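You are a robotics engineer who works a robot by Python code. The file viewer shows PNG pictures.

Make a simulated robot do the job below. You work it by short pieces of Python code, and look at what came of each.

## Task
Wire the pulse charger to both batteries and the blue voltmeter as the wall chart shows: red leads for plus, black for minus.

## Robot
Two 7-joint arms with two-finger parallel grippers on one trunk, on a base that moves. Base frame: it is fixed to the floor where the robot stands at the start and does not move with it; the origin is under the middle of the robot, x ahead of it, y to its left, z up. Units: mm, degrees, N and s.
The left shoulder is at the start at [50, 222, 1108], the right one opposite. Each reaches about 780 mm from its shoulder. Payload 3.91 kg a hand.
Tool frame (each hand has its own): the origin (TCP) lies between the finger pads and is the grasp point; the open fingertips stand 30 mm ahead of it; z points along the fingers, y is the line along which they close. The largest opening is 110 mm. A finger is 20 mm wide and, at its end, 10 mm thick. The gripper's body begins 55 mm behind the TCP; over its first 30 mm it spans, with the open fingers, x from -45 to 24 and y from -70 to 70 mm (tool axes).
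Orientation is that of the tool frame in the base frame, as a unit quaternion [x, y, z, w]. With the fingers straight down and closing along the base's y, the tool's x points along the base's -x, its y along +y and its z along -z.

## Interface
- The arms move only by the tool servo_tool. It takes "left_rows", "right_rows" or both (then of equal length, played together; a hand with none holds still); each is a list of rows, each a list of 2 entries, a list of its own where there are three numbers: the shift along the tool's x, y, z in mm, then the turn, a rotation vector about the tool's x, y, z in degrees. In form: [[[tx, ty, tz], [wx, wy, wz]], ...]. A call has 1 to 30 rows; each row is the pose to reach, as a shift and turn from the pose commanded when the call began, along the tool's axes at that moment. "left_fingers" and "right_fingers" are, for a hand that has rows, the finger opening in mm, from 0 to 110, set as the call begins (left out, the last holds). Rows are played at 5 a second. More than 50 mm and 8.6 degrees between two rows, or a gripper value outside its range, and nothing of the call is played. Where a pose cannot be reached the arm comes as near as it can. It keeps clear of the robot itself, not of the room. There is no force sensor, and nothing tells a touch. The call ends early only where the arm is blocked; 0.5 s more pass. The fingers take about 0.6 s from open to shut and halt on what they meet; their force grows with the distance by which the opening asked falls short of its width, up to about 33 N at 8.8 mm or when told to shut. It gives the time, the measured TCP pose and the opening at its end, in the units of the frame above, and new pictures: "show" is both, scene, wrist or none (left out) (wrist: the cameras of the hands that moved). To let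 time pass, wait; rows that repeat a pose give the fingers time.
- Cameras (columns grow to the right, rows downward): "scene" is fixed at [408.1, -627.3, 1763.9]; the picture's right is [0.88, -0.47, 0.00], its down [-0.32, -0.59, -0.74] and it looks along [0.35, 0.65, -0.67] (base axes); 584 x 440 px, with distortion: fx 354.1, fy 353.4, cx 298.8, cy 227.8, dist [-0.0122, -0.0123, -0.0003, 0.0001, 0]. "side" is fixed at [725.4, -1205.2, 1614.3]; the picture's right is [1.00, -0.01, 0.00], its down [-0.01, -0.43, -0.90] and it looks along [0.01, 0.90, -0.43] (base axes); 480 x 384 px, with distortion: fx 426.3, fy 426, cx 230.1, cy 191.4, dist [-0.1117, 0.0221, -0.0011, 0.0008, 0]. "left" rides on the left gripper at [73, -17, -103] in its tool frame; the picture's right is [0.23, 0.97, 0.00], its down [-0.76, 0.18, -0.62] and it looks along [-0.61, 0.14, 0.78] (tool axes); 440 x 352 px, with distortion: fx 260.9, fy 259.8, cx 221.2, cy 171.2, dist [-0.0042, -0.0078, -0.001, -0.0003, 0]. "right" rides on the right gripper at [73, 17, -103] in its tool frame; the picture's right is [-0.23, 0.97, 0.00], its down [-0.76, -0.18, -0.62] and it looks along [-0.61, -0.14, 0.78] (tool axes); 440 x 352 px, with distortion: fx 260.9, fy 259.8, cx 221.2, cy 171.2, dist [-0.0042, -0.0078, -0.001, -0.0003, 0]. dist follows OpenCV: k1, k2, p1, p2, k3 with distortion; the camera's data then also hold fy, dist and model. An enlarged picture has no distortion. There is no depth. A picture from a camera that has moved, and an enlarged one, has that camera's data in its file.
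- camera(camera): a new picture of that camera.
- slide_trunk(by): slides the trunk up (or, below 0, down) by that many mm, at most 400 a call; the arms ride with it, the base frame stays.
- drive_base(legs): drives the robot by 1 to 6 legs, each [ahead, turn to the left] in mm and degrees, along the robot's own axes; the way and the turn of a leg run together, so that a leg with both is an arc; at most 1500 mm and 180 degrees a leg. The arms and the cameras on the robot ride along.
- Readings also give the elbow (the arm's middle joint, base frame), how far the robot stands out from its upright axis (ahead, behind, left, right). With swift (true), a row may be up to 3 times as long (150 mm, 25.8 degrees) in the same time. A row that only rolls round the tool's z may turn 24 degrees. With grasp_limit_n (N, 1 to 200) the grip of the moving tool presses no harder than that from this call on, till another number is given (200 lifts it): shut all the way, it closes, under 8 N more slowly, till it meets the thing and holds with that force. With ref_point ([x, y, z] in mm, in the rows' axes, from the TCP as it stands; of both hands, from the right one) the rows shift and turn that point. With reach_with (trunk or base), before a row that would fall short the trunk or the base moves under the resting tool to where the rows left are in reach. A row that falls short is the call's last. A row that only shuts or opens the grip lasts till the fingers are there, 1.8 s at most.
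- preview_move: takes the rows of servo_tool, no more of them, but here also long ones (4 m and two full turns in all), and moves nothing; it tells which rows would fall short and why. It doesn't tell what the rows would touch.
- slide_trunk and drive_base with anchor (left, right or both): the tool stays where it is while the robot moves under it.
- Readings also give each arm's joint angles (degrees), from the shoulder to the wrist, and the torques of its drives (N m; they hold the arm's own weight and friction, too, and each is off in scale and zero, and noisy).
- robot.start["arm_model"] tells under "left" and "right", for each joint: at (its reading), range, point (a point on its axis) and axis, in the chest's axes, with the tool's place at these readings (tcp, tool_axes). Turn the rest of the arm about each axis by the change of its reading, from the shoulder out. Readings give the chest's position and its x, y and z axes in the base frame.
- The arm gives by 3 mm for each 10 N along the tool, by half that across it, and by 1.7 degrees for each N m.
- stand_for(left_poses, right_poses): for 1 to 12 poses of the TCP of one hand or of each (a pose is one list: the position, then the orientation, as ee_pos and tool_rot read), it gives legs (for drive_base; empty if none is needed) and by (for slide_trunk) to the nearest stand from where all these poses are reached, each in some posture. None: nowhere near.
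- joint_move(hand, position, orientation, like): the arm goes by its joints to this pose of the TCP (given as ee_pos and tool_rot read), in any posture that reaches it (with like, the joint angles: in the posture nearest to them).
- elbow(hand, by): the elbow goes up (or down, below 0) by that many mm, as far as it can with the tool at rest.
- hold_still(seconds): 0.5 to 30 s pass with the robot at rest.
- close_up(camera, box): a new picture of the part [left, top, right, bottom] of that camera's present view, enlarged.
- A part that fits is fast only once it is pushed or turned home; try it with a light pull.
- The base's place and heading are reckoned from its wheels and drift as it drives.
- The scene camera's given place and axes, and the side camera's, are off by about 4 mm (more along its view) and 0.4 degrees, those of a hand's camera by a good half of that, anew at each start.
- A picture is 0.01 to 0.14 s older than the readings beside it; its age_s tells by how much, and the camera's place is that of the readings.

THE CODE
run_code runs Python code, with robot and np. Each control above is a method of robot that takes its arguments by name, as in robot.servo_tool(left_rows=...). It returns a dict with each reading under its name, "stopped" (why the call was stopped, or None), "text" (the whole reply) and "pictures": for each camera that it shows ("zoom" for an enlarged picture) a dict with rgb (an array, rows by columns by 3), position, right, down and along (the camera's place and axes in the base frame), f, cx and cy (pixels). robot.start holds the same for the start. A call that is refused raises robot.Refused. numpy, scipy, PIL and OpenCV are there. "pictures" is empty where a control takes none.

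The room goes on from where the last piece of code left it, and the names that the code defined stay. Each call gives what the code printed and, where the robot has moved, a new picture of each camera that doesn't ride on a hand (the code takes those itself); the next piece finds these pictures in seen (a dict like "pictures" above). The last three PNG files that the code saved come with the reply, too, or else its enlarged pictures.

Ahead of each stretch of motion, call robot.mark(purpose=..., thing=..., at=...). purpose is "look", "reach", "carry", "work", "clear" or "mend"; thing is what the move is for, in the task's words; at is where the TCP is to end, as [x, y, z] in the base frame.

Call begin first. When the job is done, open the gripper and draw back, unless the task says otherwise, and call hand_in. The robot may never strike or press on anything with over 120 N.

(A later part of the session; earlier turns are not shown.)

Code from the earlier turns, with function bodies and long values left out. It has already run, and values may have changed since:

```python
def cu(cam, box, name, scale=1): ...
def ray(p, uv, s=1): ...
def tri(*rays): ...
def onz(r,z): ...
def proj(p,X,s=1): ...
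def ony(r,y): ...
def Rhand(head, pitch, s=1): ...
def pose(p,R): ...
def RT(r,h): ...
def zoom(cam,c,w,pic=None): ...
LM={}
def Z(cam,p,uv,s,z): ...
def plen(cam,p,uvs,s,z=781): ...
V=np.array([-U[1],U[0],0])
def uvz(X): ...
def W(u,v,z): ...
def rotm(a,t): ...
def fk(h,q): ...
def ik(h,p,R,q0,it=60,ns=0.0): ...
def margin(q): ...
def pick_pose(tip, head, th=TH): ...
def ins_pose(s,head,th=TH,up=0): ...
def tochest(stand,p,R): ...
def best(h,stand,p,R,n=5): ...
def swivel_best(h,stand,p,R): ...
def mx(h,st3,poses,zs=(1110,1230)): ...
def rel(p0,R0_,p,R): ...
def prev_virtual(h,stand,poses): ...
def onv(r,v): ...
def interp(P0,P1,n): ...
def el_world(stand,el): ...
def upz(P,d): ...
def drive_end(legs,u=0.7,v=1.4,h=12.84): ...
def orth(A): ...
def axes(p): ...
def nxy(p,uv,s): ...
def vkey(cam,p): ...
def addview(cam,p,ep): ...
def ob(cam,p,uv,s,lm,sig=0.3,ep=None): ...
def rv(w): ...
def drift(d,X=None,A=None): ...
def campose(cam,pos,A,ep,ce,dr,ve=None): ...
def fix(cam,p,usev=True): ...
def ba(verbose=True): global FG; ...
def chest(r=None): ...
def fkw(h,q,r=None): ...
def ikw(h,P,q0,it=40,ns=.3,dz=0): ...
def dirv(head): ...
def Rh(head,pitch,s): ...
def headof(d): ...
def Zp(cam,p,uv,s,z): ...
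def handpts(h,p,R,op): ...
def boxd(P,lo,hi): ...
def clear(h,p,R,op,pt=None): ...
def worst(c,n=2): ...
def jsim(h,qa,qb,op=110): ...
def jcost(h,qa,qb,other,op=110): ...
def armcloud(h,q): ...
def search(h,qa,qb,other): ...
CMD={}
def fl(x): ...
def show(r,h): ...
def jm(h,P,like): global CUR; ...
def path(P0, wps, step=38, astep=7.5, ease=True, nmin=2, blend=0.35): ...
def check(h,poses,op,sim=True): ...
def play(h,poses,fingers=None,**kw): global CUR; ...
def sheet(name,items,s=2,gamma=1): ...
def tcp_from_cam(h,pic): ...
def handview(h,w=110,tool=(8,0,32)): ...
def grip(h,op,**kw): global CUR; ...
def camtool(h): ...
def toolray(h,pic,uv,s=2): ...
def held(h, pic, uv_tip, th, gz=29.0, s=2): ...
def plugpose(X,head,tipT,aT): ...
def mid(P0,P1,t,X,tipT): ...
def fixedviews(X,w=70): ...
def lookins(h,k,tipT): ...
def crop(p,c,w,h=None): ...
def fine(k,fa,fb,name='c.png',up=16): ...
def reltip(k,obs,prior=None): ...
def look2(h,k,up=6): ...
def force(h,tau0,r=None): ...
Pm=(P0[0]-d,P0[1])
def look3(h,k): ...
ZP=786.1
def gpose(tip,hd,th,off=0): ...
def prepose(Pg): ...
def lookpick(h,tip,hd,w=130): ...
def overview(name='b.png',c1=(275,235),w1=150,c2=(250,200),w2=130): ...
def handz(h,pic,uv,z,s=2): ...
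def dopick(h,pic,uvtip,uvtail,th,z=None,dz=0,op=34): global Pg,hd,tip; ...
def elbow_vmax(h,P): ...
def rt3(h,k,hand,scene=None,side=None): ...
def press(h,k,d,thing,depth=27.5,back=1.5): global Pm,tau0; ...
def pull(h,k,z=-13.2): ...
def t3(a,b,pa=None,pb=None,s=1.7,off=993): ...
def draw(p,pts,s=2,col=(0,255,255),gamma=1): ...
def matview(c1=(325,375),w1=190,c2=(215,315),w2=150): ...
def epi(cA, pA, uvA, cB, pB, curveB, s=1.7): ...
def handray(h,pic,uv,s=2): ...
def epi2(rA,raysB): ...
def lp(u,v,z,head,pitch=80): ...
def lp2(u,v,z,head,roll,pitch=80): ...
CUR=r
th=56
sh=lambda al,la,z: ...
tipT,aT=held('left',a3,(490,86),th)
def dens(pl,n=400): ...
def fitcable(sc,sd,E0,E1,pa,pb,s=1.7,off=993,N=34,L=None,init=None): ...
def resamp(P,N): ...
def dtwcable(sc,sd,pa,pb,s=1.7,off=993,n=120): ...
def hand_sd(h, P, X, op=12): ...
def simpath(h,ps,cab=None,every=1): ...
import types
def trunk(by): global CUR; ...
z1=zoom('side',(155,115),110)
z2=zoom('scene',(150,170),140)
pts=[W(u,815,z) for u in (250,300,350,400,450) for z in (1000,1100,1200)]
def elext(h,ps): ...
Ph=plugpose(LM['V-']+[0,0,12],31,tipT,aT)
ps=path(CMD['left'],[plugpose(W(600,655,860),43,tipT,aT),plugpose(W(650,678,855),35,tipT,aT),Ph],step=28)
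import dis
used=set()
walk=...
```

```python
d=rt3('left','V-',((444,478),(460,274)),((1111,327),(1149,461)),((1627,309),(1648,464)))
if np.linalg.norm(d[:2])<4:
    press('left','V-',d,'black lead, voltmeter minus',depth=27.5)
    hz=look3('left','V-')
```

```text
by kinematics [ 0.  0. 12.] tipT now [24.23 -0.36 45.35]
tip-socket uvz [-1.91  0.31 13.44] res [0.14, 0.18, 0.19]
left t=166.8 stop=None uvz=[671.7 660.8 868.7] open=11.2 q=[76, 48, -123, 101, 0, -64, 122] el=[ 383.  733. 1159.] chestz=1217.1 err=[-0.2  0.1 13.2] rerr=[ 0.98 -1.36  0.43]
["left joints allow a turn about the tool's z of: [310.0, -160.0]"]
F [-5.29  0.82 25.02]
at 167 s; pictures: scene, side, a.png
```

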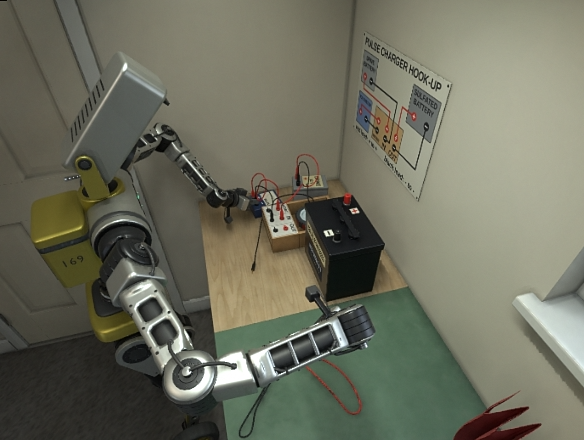

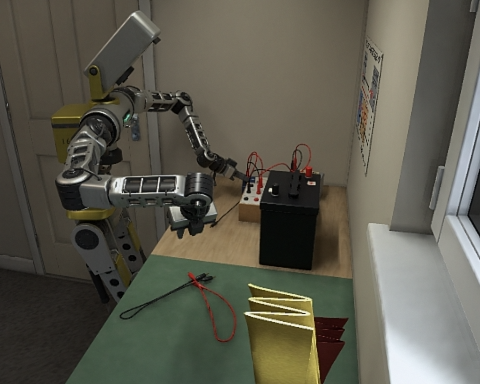

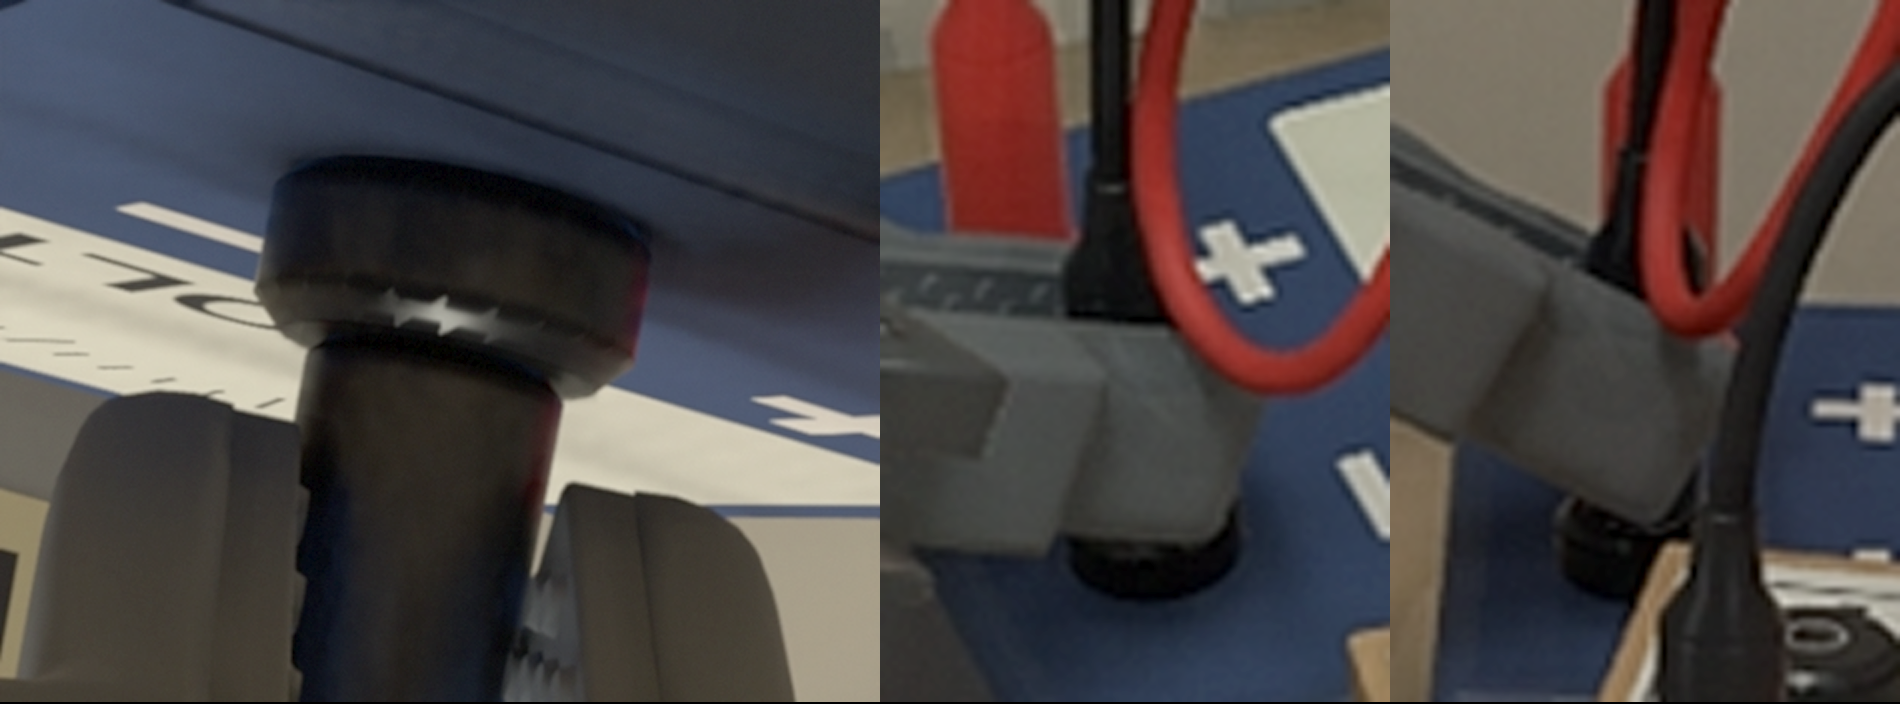

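```python
hz=pull('left','V-',-13.6)
o1,o2=overview('b.png',(255,230),150,(235,195),130)
```

```text
left t=167.6 stop=None uvz=[672.2 660.1 867.8] open=11.2 q=[77, 48, -123, 102, 2, -63, 120] el=[ 381.  734. 1158.] chestz=1217.0 err=[-1.  -1.4 -1.6] rerr=[ 0.31 -0.19  0.06]
["left joints allow a turn about the tool's z of: [310.0, -160.0]"]
F [ 5.25  0.72 -5.82]
at 168 s; pictures: scene, side, a.png, b.png
```

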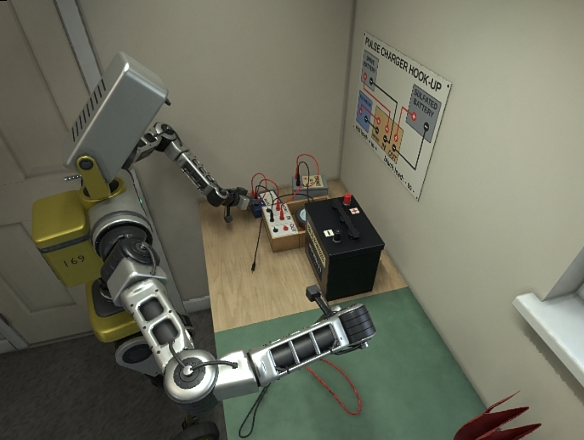

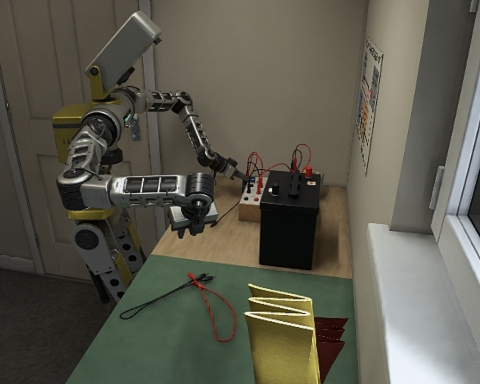

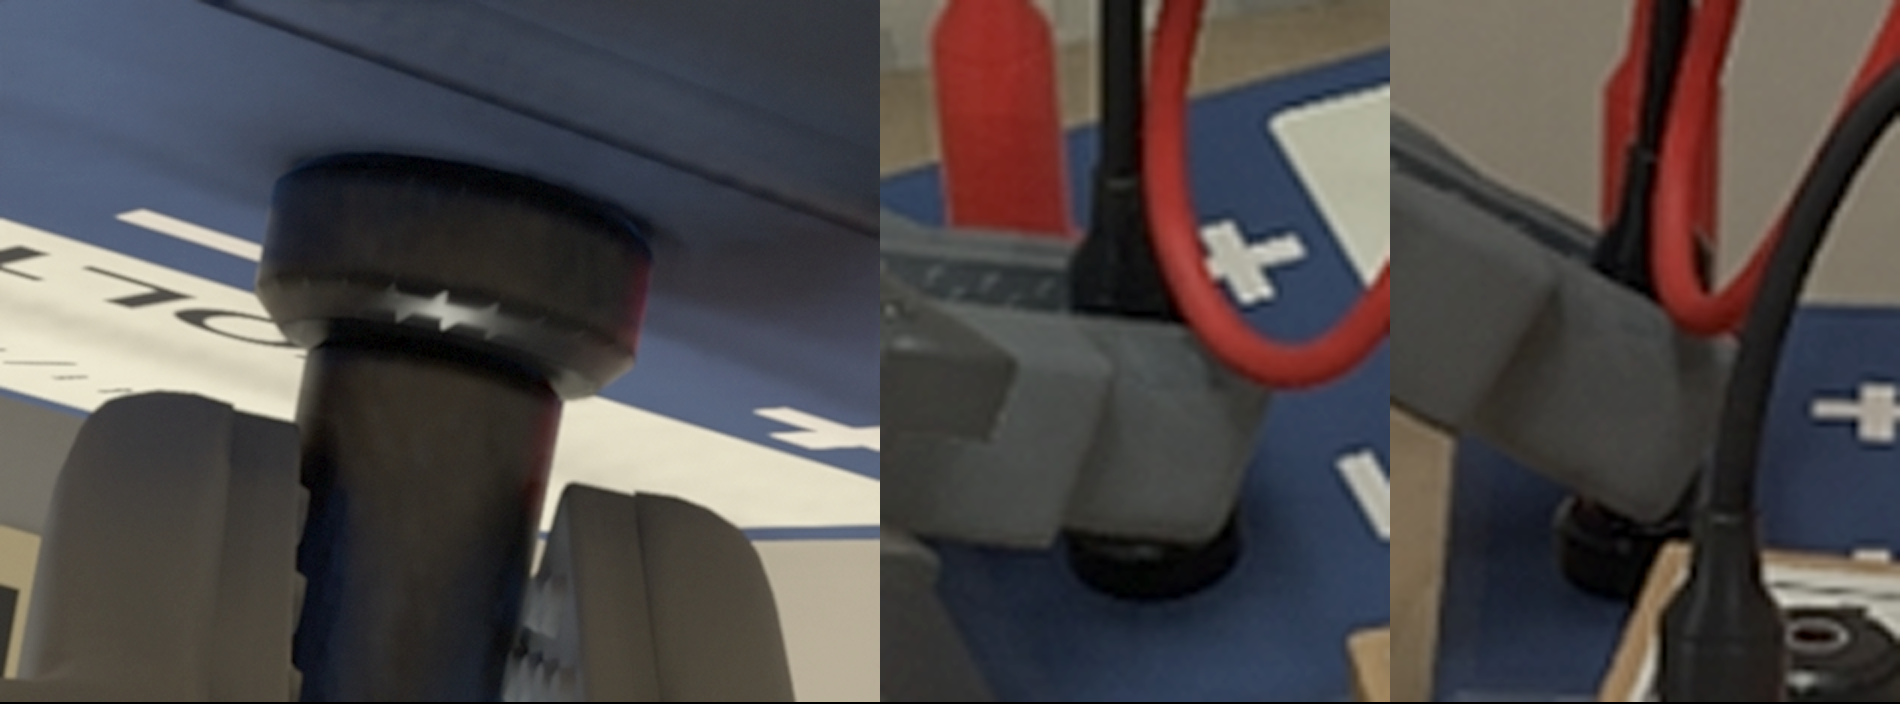

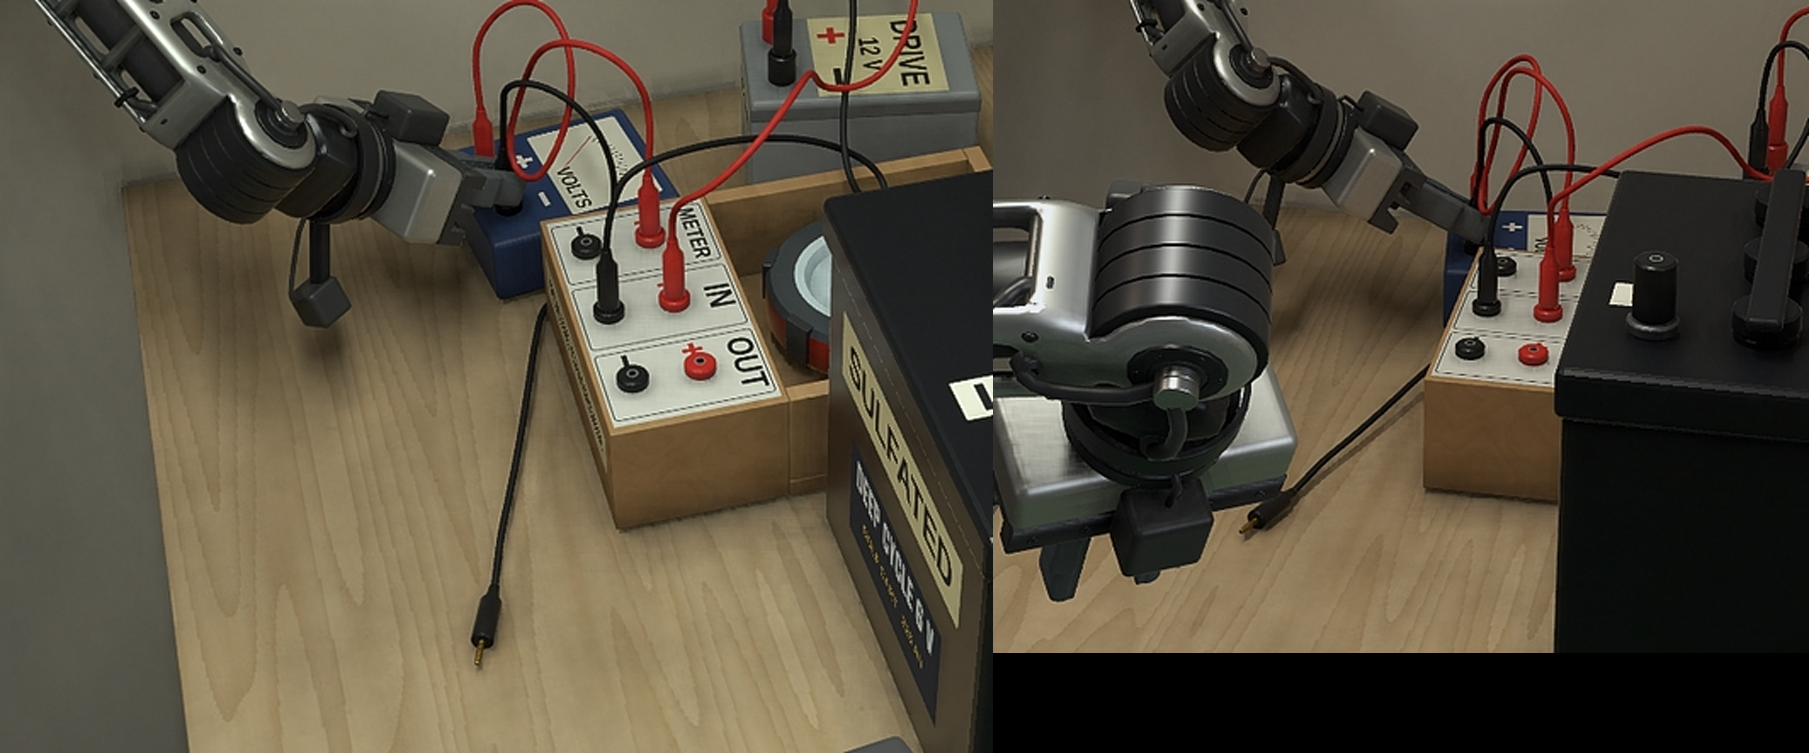

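```python
tip=Zp('scene',o1,(478,667),1.7,ZP); tail=Zp('scene',o1,(495,587),1.7,ZP); hd=headof(tip-tail); print(uvz(tip),hd,np.linalg.norm(tip-tail))
Pg=gpose(tip,hd,th); Ppre=prepose(Pg)
P0=(Pm[0]+[0,0,-15],Pm[1])
FT30=np.array([0,0,30.])
P1=(P0[0]-P0[1][:,2]*50,P0[1])
wps=[P1,mid(P1,Ppre,.22,W(615,560,905),FT30),mid(P1,Ppre,.6,W(610,440,890),FT30),upz(Ppre,12),Ppre]
ps=path(P0,wps); simpath('left',ps); print(elext('left',ps)); check('left',ps,30)
```

```text
[609.3 336.  786.1] -109.12918612083025 59.33018512091219
0 [74, 52, -118, 107, 1, -66, 116] 0.0 tip [679, 665, 834] el [364, 743, 1155] 745  [('volt', 16), ('chg', 31)]
1 [73, 54, -114, 115, 5, -72, 113] 0.0 tip [655, 640, 851] el [352, 749, 1154] 750  [('wall', 26), ('volt', 35)]
2 [73, 54, -109, 121, 14, -77, 111] 0.0 tip [636, 607, 862] el [355, 747, 1153] 748  [('wall', 27), ('chg', 54)]
3 [72, 52, -104, 124, 23, -82, 112] 0.0 tip [619, 572, 871] el [364, 742, 1152] 742  [('wall', 32), ('chg', 70)]
4 [72, 49, -99, 125, 33, -84, 113] 0.0 tip [609, 541, 876] el [377, 735, 1149] 735  [('wall', 40), ('chg', 78)]
5 [72, 46, -96, 123, 41, -85, 114] 0.0 tip [605, 514, 875] el [389, 726, 1145] 726  [('wall', 48), ('chg', 78)]
6 [71, 43, -93, 120, 49, -84, 115] 0.0 tip [603, 487, 874] el [401, 717, 1141] 718  [('wall', 57), ('chg', 76)]
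7 [70, 40, -90, 117, 56, -83, 116] 0.0 tip [601, 461, 873] el [411, 708, 1136] 709  [('wall', 66), ('chg', 75)]
8 [69, 38, -88, 113, 62, -82, 116] 0.0 tip [599, 435, 873] el [419, 699, 1130] 701  [('chg', 74), ('wall', 75)]
9 [68, 36, -86, 109, 68, -80, 116] 0.0 tip [599, 414, 871] el [424, 692, 1124] 694  [('chg', 72), ('wall', 82)]
10 [66, 35, -84, 104, 74, -77, 114] 0.0 tip [601, 400, 866] el [426, 687, 1116] 690  [('chg', 68), ('wall', 88)]
11 [64, 33, -83, 98, 80, -75, 111] 0.0 tip [604, 386, 861] el [427, 681, 1107] 685  [('chg', 62), ('table', 86)]
12 [62, 32, -81, 93, 86, -74, 108] 0.0 tip [607, 373, 856] el [428, 674, 1097] 679  [('chg', 57), ('table', 77)]
13 [60, 30, -79, 87, 91, -73, 105] 0.0 tip [611, 360, 851] el [429, 665, 1086] 672  [('chg', 47), ('table', 68)]
14 [58, 28, -78, 82, 95, -73, 102] 0.0 tip [614, 352, 846] el [430, 658, 1077] 665  [('chg', 32), ('table', 61)]
15 [57, 27, -78, 80, 96, -72, 101] 0.0 tip [614, 350, 837] el [430, 654, 1071] 661  [('chg', 21), ('table', 51)]
[803, 805, 801, 794, 785, 778, 771, 764, 756, 751, 748, 744, 739, 732, 725, 722]
n 16 clear [('volt', 16), ('chg', 21), ('wall', 26), ('table', 51)] margin 19 e 0.0 q [57.0, 27.0, -78.0, 80.0, 96.0, -72.0, 101.0] | every row is in reach
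at 168 s; pictures: scene, side
```

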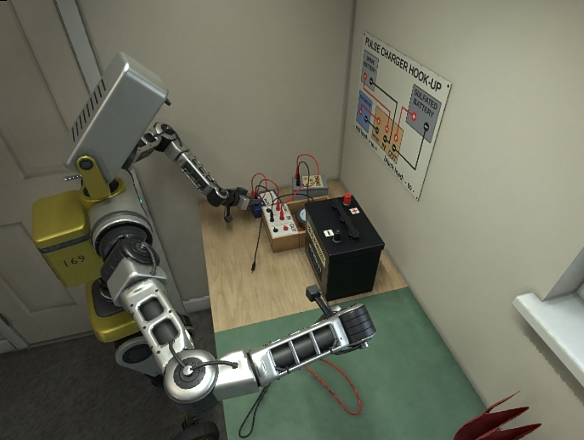

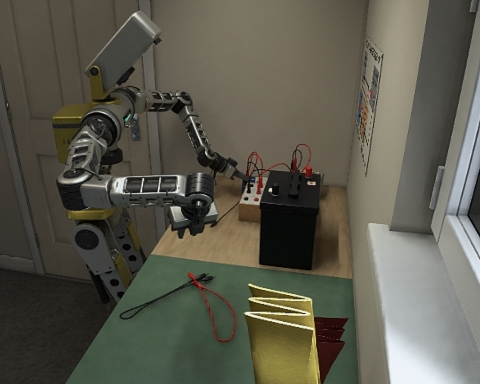

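```python
CHG=np.array([W(702,v,z) for v in np.arange(424,622,8) for z in (800,830,862)]+[W(u,424,z) for u in np.arange(702,800,8) for z in (800,830,862)]+[LM[k]+[0,0,z] for k in('O-','O+') for z in (0,)]+[LM[k]+[0,0,z] for k in('I-','I+') for z in range(0,110,10)])
for dh in (0,4,8):
    P=gpose(tip,hd+dh,th); print(dh,hand_sd('left',P,CHG,34),hand_sd('left',prepose(P),CHG,34))
for P in ps: print(min(hand_sd('left',P,CHG,30).values()),end=' ')
# charger corner check
print(uvz(Zp('scene',o1,(618,528),1.7,779.5)), uvz(Zp('scene',o1,(612,433),1.7,860)))
```

```text
0 {'fing': 42, 'body': 0, 'mot': 19, 'cam': 92, 'brk': 65, 'wr': 5} {'fing': 44, 'body': 29, 'mot': 32, 'cam': 126, 'brk': 87, 'wr': 20}
4 {'fing': 45, 'body': -3, 'mot': 27, 'cam': 91, 'brk': 68, 'wr': 14} {'fing': 47, 'body': 30, 'mot': 37, 'cam': 125, 'brk': 88, 'wr': 25}
8 {'fing': 50, 'body': 2, 'mot': 36, 'cam': 90, 'brk': 71, 'wr': 22} {'fing': 51, 'body': 30, 'mot': 44, 'cam': 125, 'brk': 90, 'wr': 36}
26 35 56 71 79 78 76 74 72 68 63 60 58 42 27 20 [706.97 425.38 779.5 ] [706.35 421.6  860.  ]
at 168 s; pictures: none, as the robot has not moved
```

```python
CHG=np.array([W(704,v,z) for v in np.arange(422,622,4) for z in (800,830,845,861)]+[W(u,422,z) for u in np.arange(704,800,4) for z in (800,830,845,861)]+[LM[k]+[0,0,z] for k in('O-','O+') for z in (0,)]+[LM[k]+[0,0,z] for k in('I-','I+') for z in range(0,110,10)])
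def gp2(tip,hd,dh,th):
    c=tip-dirv(hd)*30.5; return gpose(c+dirv(hd+dh)*30.5,hd+dh,th)
for t_ in (56,60,64):
  for dh in (0,8,12,16,20):
    P=gp2(tip,hd,dh,t_); print(t_,dh,hand_sd('left',P,CHG,30))
```

```text
56 0 {'fing': 43, 'body': 0, 'mot': 21, 'cam': 93, 'brk': 67, 'wr': 5}
56 8 {'fing': 48, 'body': 0, 'mot': 34, 'cam': 90, 'brk': 70, 'wr': 20}
56 12 {'fing': 51, 'body': 5, 'mot': 41, 'cam': 88, 'brk': 73, 'wr': 27}
56 16 {'fing': 55, 'body': 10, 'mot': 48, 'cam': 88, 'brk': 76, 'wr': 34}
56 20 {'fing': 58, 'body': 15, 'mot': 55, 'cam': 87, 'brk': 79, 'wr': 41}
60 0 {'fing': 46, 'body': 7, 'mot': 24, 'cam': 100, 'brk': 73, 'wr': 16}
60 8 {'fing': 50, 'body': 2, 'mot': 36, 'cam': 96, 'brk': 75, 'wr': 25}
60 12 {'fing': 53, 'body': 6, 'mot': 42, 'cam': 95, 'brk': 77, 'wr': 30}
60 16 {'fing': 56, 'body': 10, 'mot': 49, 'cam': 93, 'brk': 79, 'wr': 37}
60 20 {'fing': 59, 'body': 15, 'mot': 55, 'cam': 92, 'brk': 82, 'wr': 43}
64 0 {'fing': 49, 'body': 14, 'mot': 27, 'cam': 108, 'brk': 80, 'wr': 23}
64 8 {'fing': 52, 'body': 6, 'mot': 38, 'cam': 103, 'brk': 81, 'wr': 30}
64 12 {'fing': 54, 'body': 7, 'mot': 43, 'cam': 101, 'brk': 82, 'wr': 35}
64 16 {'fing': 56, 'body': 11, 'mot': 49, 'cam': 99, 'brk': 83, 'wr': 40}
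64 20 {'fing': 59, 'body': 15, 'mot': 55, 'cam': 98, 'brk': 85, 'wr': 46}
at 168 s; pictures: none, as the robot has not moved
```

```python
Pg=gp2(tip,hd,20,th); Ppre=prepose(Pg)
wps=[P1,mid(P1,Ppre,.22,W(612,560,905),FT30),mid(P1,Ppre,.6,W(605,440,890),FT30),upz(Ppre,12),Ppre]
ps=path(P0,wps); simpath('left',ps,CHG,3); print(elext('left',ps))
robot.mark(purpose='clear',thing='black lead, voltmeter minus',at=fl(P1[0]))
play('left',[P0,P0],30)
if check('left',ps,30) and play('left',ps[:2]):
    robot.mark(purpose='reach',thing='black lead, other end, for METER minus',at=fl(Pg[0]))
    play('left',ps[2:],36)
    a1=lookpick('left',tip,hd)
    o1,o2=overview('b.png',(255,230),150,(235,195),130)
```

```text
0 [74, 52, -118, 107, 1, -66, 116] 0.0 tip [679, 665, 834] el [364, 743, 1155] 745 [('fing', 35), ('body', 66)] [('volt', 16), ('chg', 31)]
3 [71, 52, -103, 125, 21, -82, 115] 0.0 tip [620, 576, 871] el [361, 743, 1147] 743 [('fing', 78), ('body', 94)] [('wall', 32), ('chg', 71)]
6 [68, 45, -91, 123, 42, -86, 123] 0.0 tip [603, 495, 875] el [390, 722, 1132] 722 [('fing', 88), ('body', 98)] [('wall', 53), ('chg', 81)]
9 [64, 39, -83, 116, 58, -82, 130] 0.0 tip [600, 423, 873] el [407, 701, 1111] 704 [('fing', 84), ('body', 99)] [('wall', 74), ('chg', 79)]
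12 [57, 37, -76, 105, 71, -73, 129] 0.0 tip [608, 381, 860] el [401, 692, 1085] 700 [('fing', 73), ('body', 80)] [('chg', 69), ('wall', 83)]
15 [50, 35, -71, 95, 84, -65, 125] 0.0 tip [619, 351, 846] el [391, 679, 1057] 693 [('body', 45), ('wr', 64)] [('chg', 35), ('table', 61)]
16 [49, 34, -71, 93, 84, -64, 124] 0.0 tip [619, 349, 837] el [390, 676, 1052] 690 [('body', 34), ('mot', 61)] [('chg', 24), ('table', 51)]
[803, 805, 801, 794, 787, 782, 777, 772, 766, 762, 761, 760, 759, 757, 754, 751, 748]
left t=168.1 stop=None uvz=[672.2 660.5 868.3] open=30.4 q=[77, 48, -123, 102, 2, -63, 120] el=[ 379.  736. 1159.] chestz=1217.3 err=[-1.  -1.   0.3] rerr=[ 0.31 -0.19  0.06]
["left joints allow a turn about the tool's z of: [310.0, -160.0]"]
n 17 clear [('volt', 16), ('chg', 24), ('wall', 26), ('table', 51)] margin 18 e 0.0 q [49.0, 34.0, -71.0, 93.0, 84.0, -64.0, 124.0] | every row is in reach
left t=169.0 stop=None uvz=[636.1 631.4 898.2] open=30.4 q=[79, 52, -122, 115, 5, -72, 119] el=[ 369.  744. 1174.] chestz=1222.7 err=[0.3 1.5 0.6] rerr=[ 0.31  0.04 -0.07]
["left joints allow a turn about the tool's z of: [310.0, -150.0]"]
left t=172.3 stop=None uvz=[618.  396.3 858.7] open=36.2 q=[60, 36, -87, 92, 93, -54, 124] el=[ 408.  685. 1094.] chestz=1221.2 err=[-0.9  1.3 -2.2] rerr=[-0.01  0.19  0.11]
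["left joints allow a turn about the tool's z of: [290.0, -50.0]"]
at 172 s; pictures: scene, side, a.png, b.png
```

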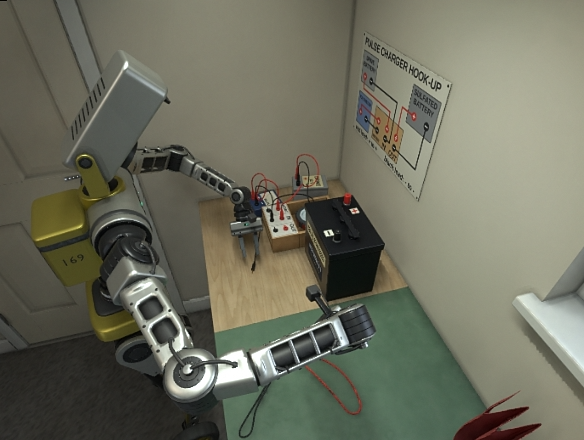

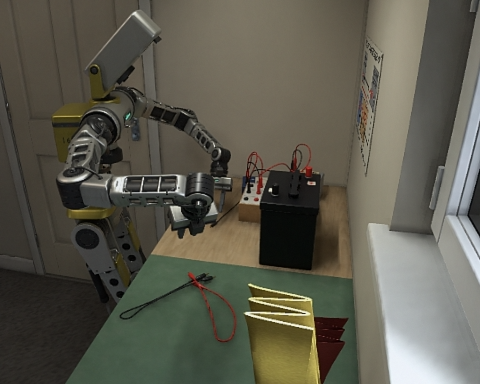

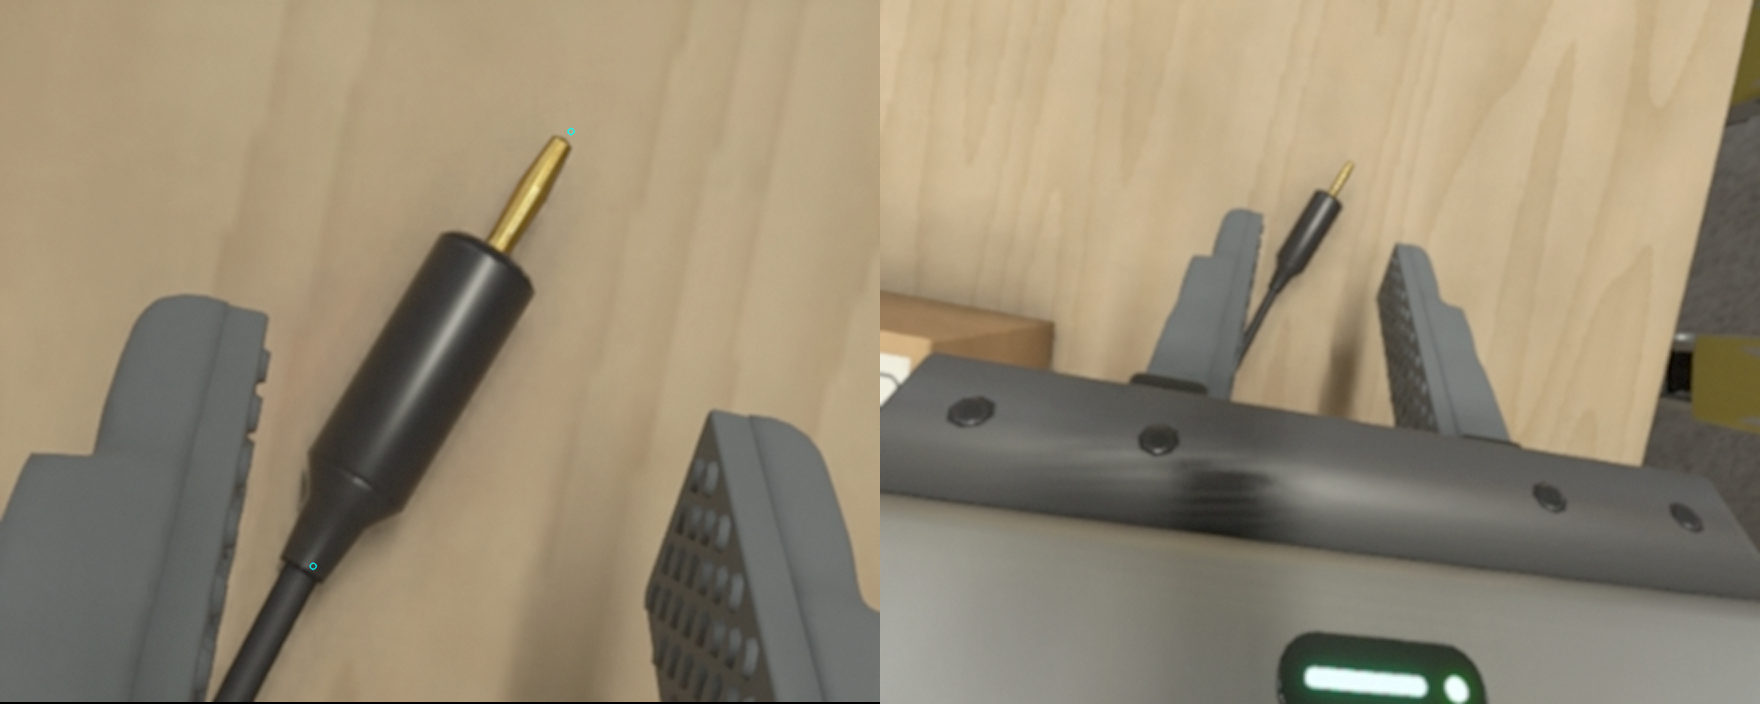

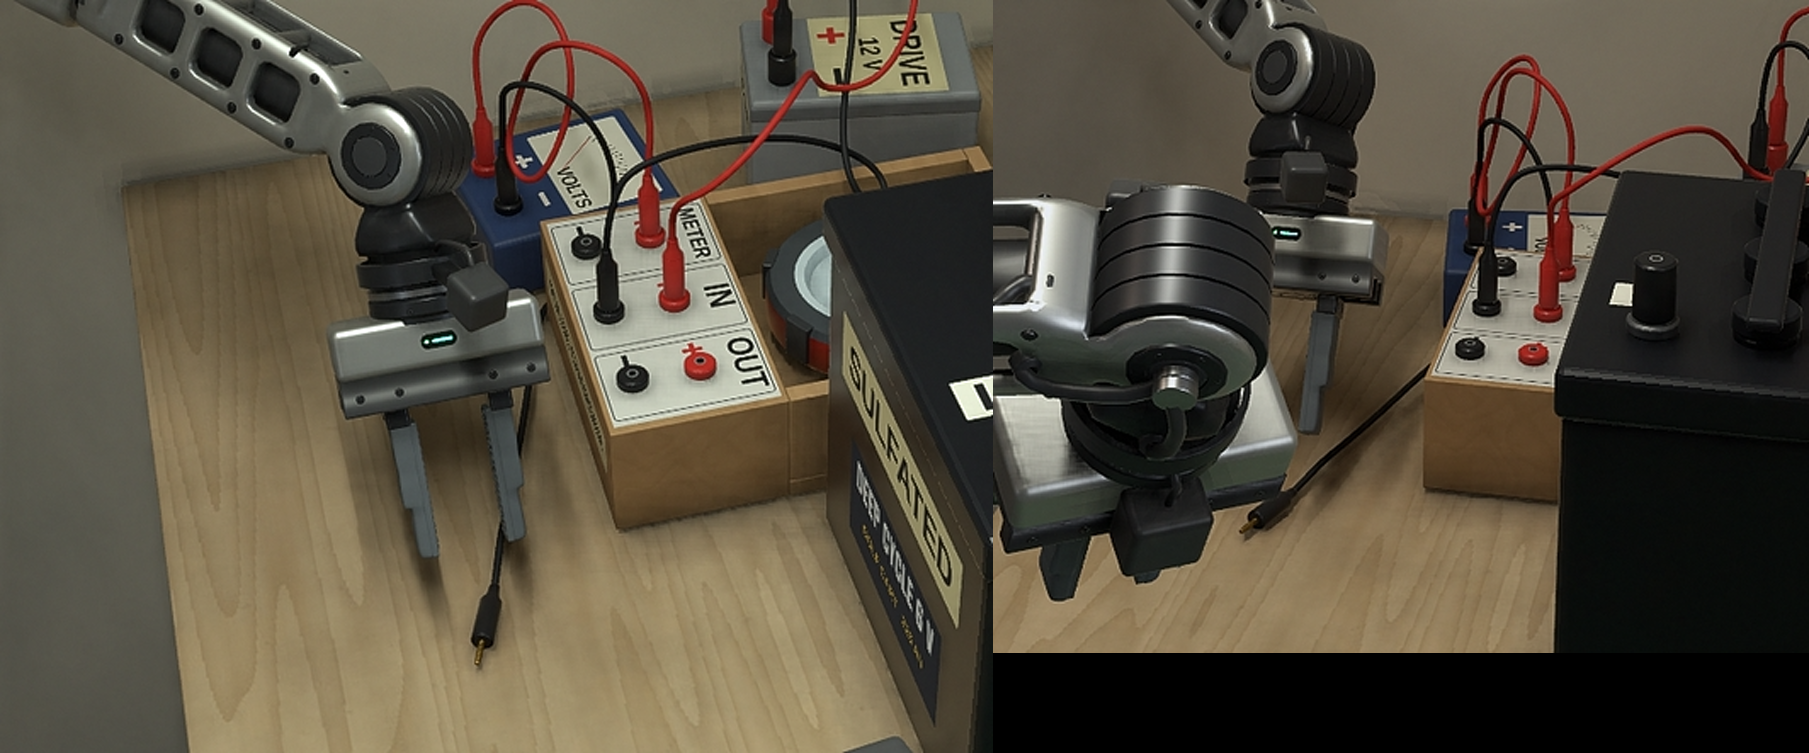

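```python
hh=hd+20
tip=handz('left',a1,(563,141),ZP); tail=handz('left',a1,(302,568),ZP); hd=headof(tip-tail); print(uvz(tip),hd,np.linalg.norm(tip-tail))
Pg=upz(gp2(tip,hd,hh-1-hd,th),-.5); print(hand_sd('left',Pg,CHG,36))
ps=path(CMD['left'],[upz(Pg,14),Pg],step=18)
if check('left',ps,36) and play('left',ps):
    grip('left',0); a3=handview('left',120); sheet('a.png',[('left',a3,[])],gamma=.7)
```

```text
[610.21 335.7  786.1 ] -109.99839969193232 57.22142398729
{'fing': 53, 'body': 13, 'mot': 53, 'cam': 86, 'brk': 77, 'wr': 38}
n 5 clear [('table', 0), ('chg', 9), ('wall', 92), ('bat', 131)] margin 48 e 0.0 q [54.0, 30.0, -86.0, 84.0, 91.0, -52.0, 118.0] | every row is in reach
left t=173.6 stop=None uvz=[619.9 382.2 809.4] open=36.4 q=[56, 30, -90, 84, 93, -50, 119] el=[ 417.  663. 1071.] chestz=1218.7 err=[-0.8  1.6 -0.2] rerr=[-0.02  0.09  0.21]
["left joints allow a turn about the tool's z of: [290.0, -50.0]"]
left t=174.2 stop=None uvz=[620.1 382.3 809.4] open=11.1 q=[56, 30, -90, 84, 93, -50, 119] el=[ 416.  664. 1072.] chestz=1218.7 err=[-0.6  1.7 -0.2] rerr=[-0.   -0.07  0.25]
["left joints allow a turn about the tool's z of: [290.0, -50.0]"]
at 174 s; pictures: scene, side, a.png
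```

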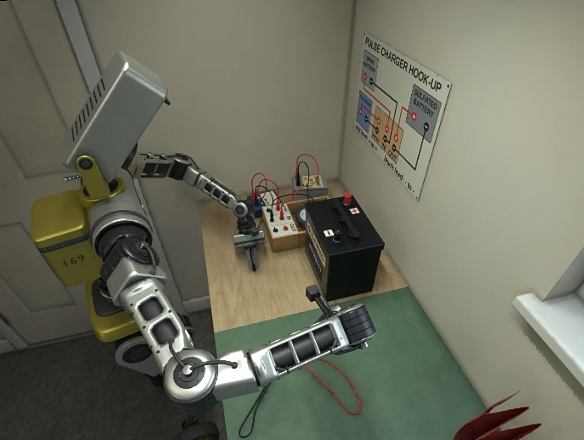

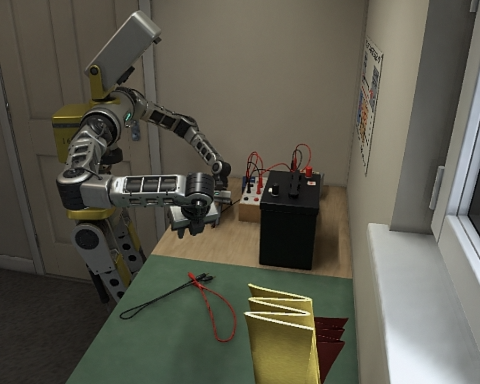

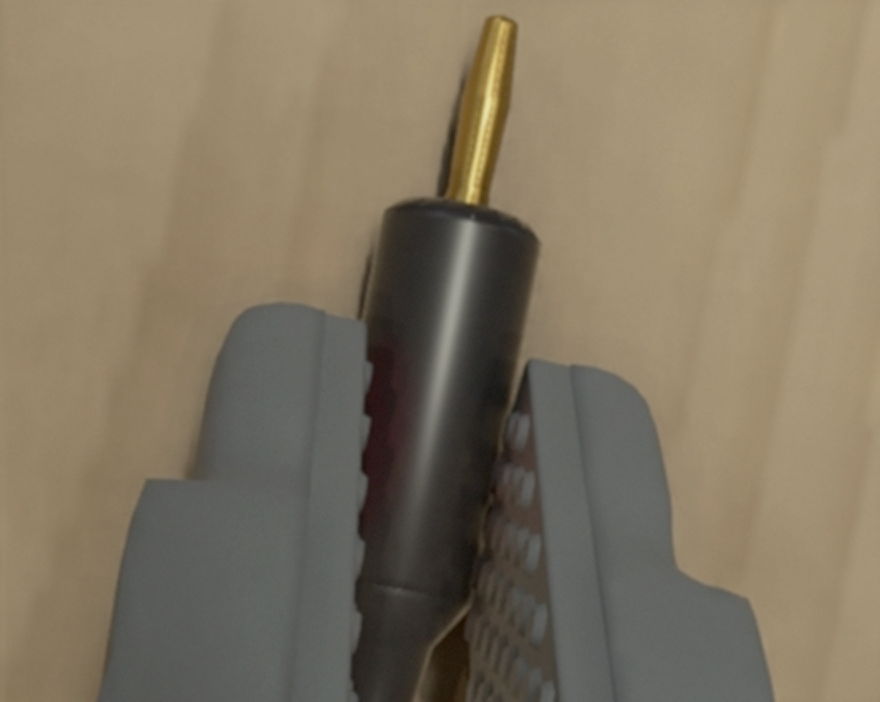

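```python
tipT,aT=held('left',a3,(501,18),th); print(tipT)
P0=CMD['left']; Ph=plugpose(LM['M-']+[0,0,12],18,tipT,aT)
wps=[upz(P0,35),mid(P0,Ph,.4,W(605,430,870),tipT),mid(P0,Ph,.85,W(650,555,892),tipT),plugpose(W(705,578,888),18,tipT,aT),Ph]
ps=path(P0,wps); simpath('left',ps,CHG,1); print(elext('left',ps)); check('left',ps,12)
print(hand_sd('left',upz(Ph,-27),CHG))
```

```text
[28.7  -0.12 48.36]
0 [58, 32, -89, 87, 92, -52, 121] 0.0 tip [621, 330, 805] el [418, 671, 1078] 672 [('body', 13), ('wr', 46)] [('chg', 9), ('table', 19)]
1 [62, 34, -90, 94, 87, -55, 125] 0.0 tip [617, 344, 827] el [419, 683, 1098] 684 [('body', 36), ('mot', 59)] [('chg', 27), ('table', 44)]
2 [65, 36, -91, 98, 82, -57, 126] 0.0 tip [614, 360, 835] el [418, 691, 1110] 691 [('body', 56), ('wr', 68)] [('chg', 46), ('table', 55)]
3 [67, 37, -92, 102, 78, -60, 127] 0.0 tip [611, 376, 843] el [416, 697, 1120] 698 [('fing', 68), ('wr', 73)] [('chg', 60), ('table', 66)]
4 [69, 39, -92, 106, 73, -63, 127] 0.0 tip [609, 392, 851] el [414, 703, 1130] 704 [('fing', 68), ('wr', 78)] [('chg', 65), ('wall', 71)]
5 [71, 40, -93, 110, 68, -67, 126] 0.0 tip [607, 409, 859] el [410, 709, 1138] 710 [('fing', 70), ('body', 84)] [('wall', 65), ('chg', 67)]
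6 [72, 42, -93, 113, 64, -69, 125] 0.0 tip [606, 426, 866] el [406, 714, 1145] 715 [('fing', 74), ('body', 86)] [('wall', 60), ('chg', 68)]
7 [73, 43, -94, 116, 59, -72, 123] 0.0 tip [609, 443, 871] el [403, 719, 1150] 719 [('fing', 75), ('body', 88)] [('wall', 56), ('chg', 68)]
8 [73, 44, -95, 118, 54, -73, 120] 0.0 tip [615, 461, 873] el [399, 722, 1152] 722 [('fing', 73), ('body', 89)] [('wall', 52), ('chg', 66)]
9 [74, 45, -96, 119, 48, -75, 117] 0.0 tip [621, 479, 876] el [394, 726, 1154] 726 [('fing', 73), ('body', 90)] [('wall', 49), ('chg', 65)]
10 [74, 47, -97, 121, 42, -75, 114] 0.0 tip [627, 497, 879] el [388, 730, 1156] 730 [('fing', 73), ('body', 91)] [('wall', 44), ('chg', 65)]
11 [74, 48, -98, 122, 36, -76, 111] 0.0 tip [634, 515, 882] el [381, 735, 1156] 735 [('fing', 67), ('body', 92)] [('wall', 40), ('chg', 65)]
12 [73, 50, -99, 123, 30, -75, 108] 0.0 tip [641, 533, 886] el [372, 739, 1156] 739 [('fing', 64), ('body', 93)] [('wall', 35), ('chg', 66)]
13 [72, 52, -100, 123, 23, -74, 104] 0.0 tip [650, 549, 889] el [364, 743, 1155] 743 [('fing', 61), ('body', 92)] [('wall', 31), ('chg', 63)]
14 [71, 52, -100, 122, 16, -72, 101] 0.0 tip [668, 562, 890] el [362, 743, 1151] 743 [('fing', 54), ('body', 84)] [('wall', 31), ('chg', 55)]
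15 [70, 51, -101, 117, 10, -69, 98] 0.0 tip [693, 573, 888] el [366, 739, 1145] 739 [('fing', 45), ('body', 67)] [('wall', 35), ('chg', 44)]
16 [68, 49, -100, 112, 6, -66, 96] 0.0 tip [716, 580, 884] el [371, 735, 1138] 735 [('fing', 42), ('body', 49)] [('chg', 40), ('wall', 40)]
17 [68, 48, -99, 110, 6, -65, 95] 0.0 tip [726, 582, 881] el [375, 731, 1134] 731 [('body', 39), ('fing', 41)] [('chg', 36), ('wall', 43)]
[730, 741, 747, 752, 758, 763, 767, 771, 774, 777, 781, 785, 790, 793, 793, 789, 785, 783]
n 18 clear [('chg', 9), ('table', 19), ('wall', 31), ('volt', 81)] margin 20 e 0.0 q [68.0, 48.0, -99.0, 110.0, 6.0, -65.0, 95.0] | every row is in reach
{'fing': 21, 'body': 36, 'mot': 43, 'cam': 107, 'brk': 117, 'wr': 70}
at 174 s; pictures: scene, side
```

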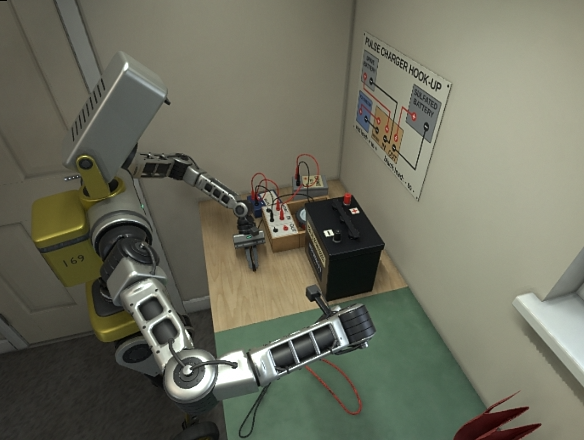

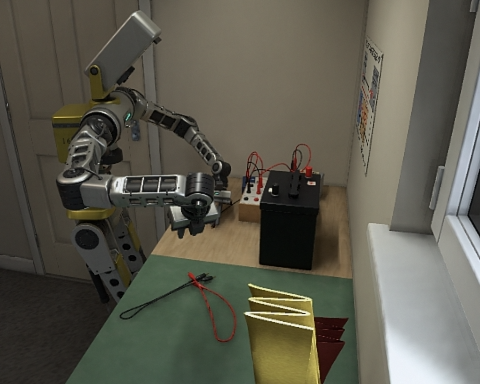

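```python
robot.mark(purpose='carry',thing='black lead to METER minus',at=fl(Ph[0]))
play('left',ps)
hz,ca,cb=look2('left','M-',10)
o1,o2=overview('b.png',(260,210),100,(240,180),100)
```

```text
left t=178.2 stop=None uvz=[702.6 573.7 931.3] open=11.2 q=[80, 45, -114, 110, 7, -64, 106] el=[ 397.  726. 1172.] chestz=1221.1 err=[-0.2 -0.5 -0.3] rerr=[0.31 0.08 0.34]
["left joints allow a turn about the tool's z of: [300.0, -160.0]"]
torques [14.77, 0.4, 4.7, 1.9, -0.78, -0.16, -0.05]
at 179 s; pictures: scene, side, a.png, b.png
```

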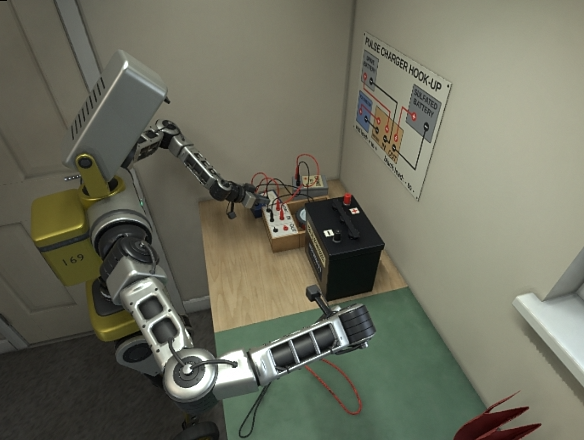

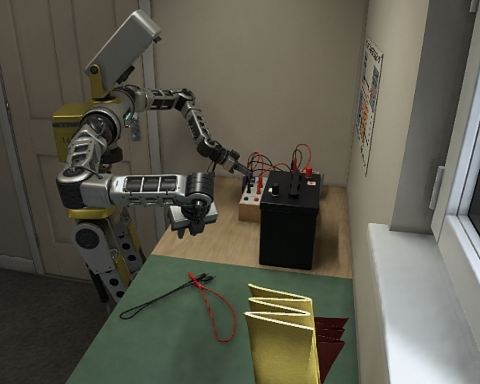

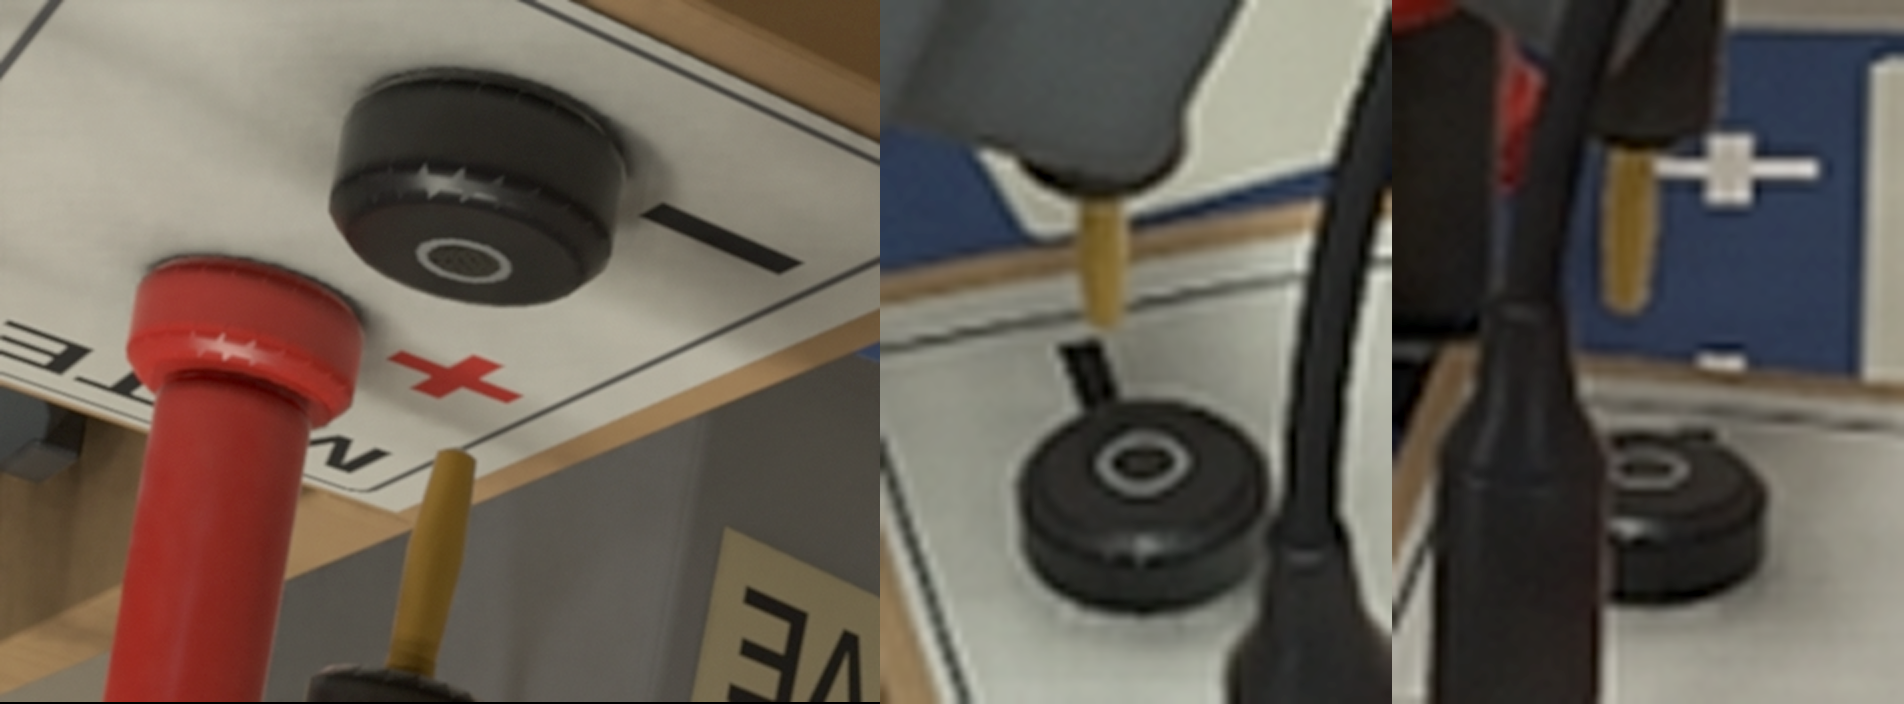

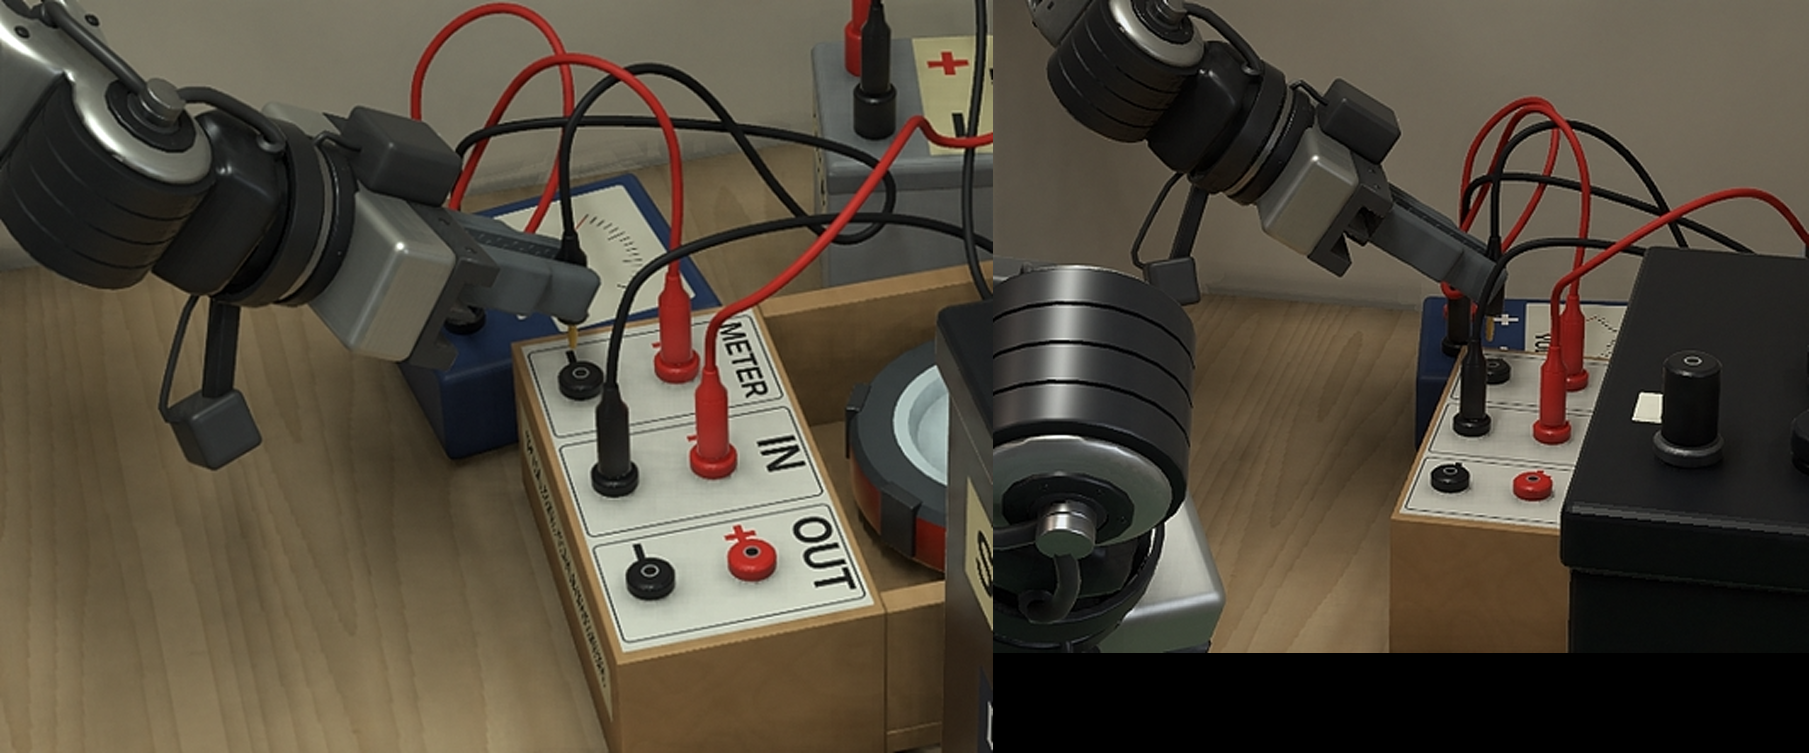

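```python
d=rt3('left','M-',((456,454),(463,261)),((1105,323),(1143,462)),((1625,308),(1643,467)))
if np.linalg.norm(d[:2])<4:
    press('left','M-',d,'black lead, METER minus',depth=27.5)
    hz=look3('left','M-')
```

```text
by kinematics [ 0.  0. 12.] tipT now [28.57  0.96 48.27]
tip-socket uvz [-1.84  1.19 12.6 ] res [0.08, 0.09, 0.1]
left t=181.3 stop=None uvz=[701.8 573.7 901.5] open=11.2 q=[75, 43, -115, 105, 1, -62, 110] el=[ 404.  717. 1156.] chestz=1221.5 err=[-1.4  1.2 10. ] rerr=[ 0.59 -1.49  0.13]
["left joints allow a turn about the tool's z of: [310.0, -160.0]"]
F [-9.19  0.96 28.22]
at 181 s; pictures: scene, side, a.png
```

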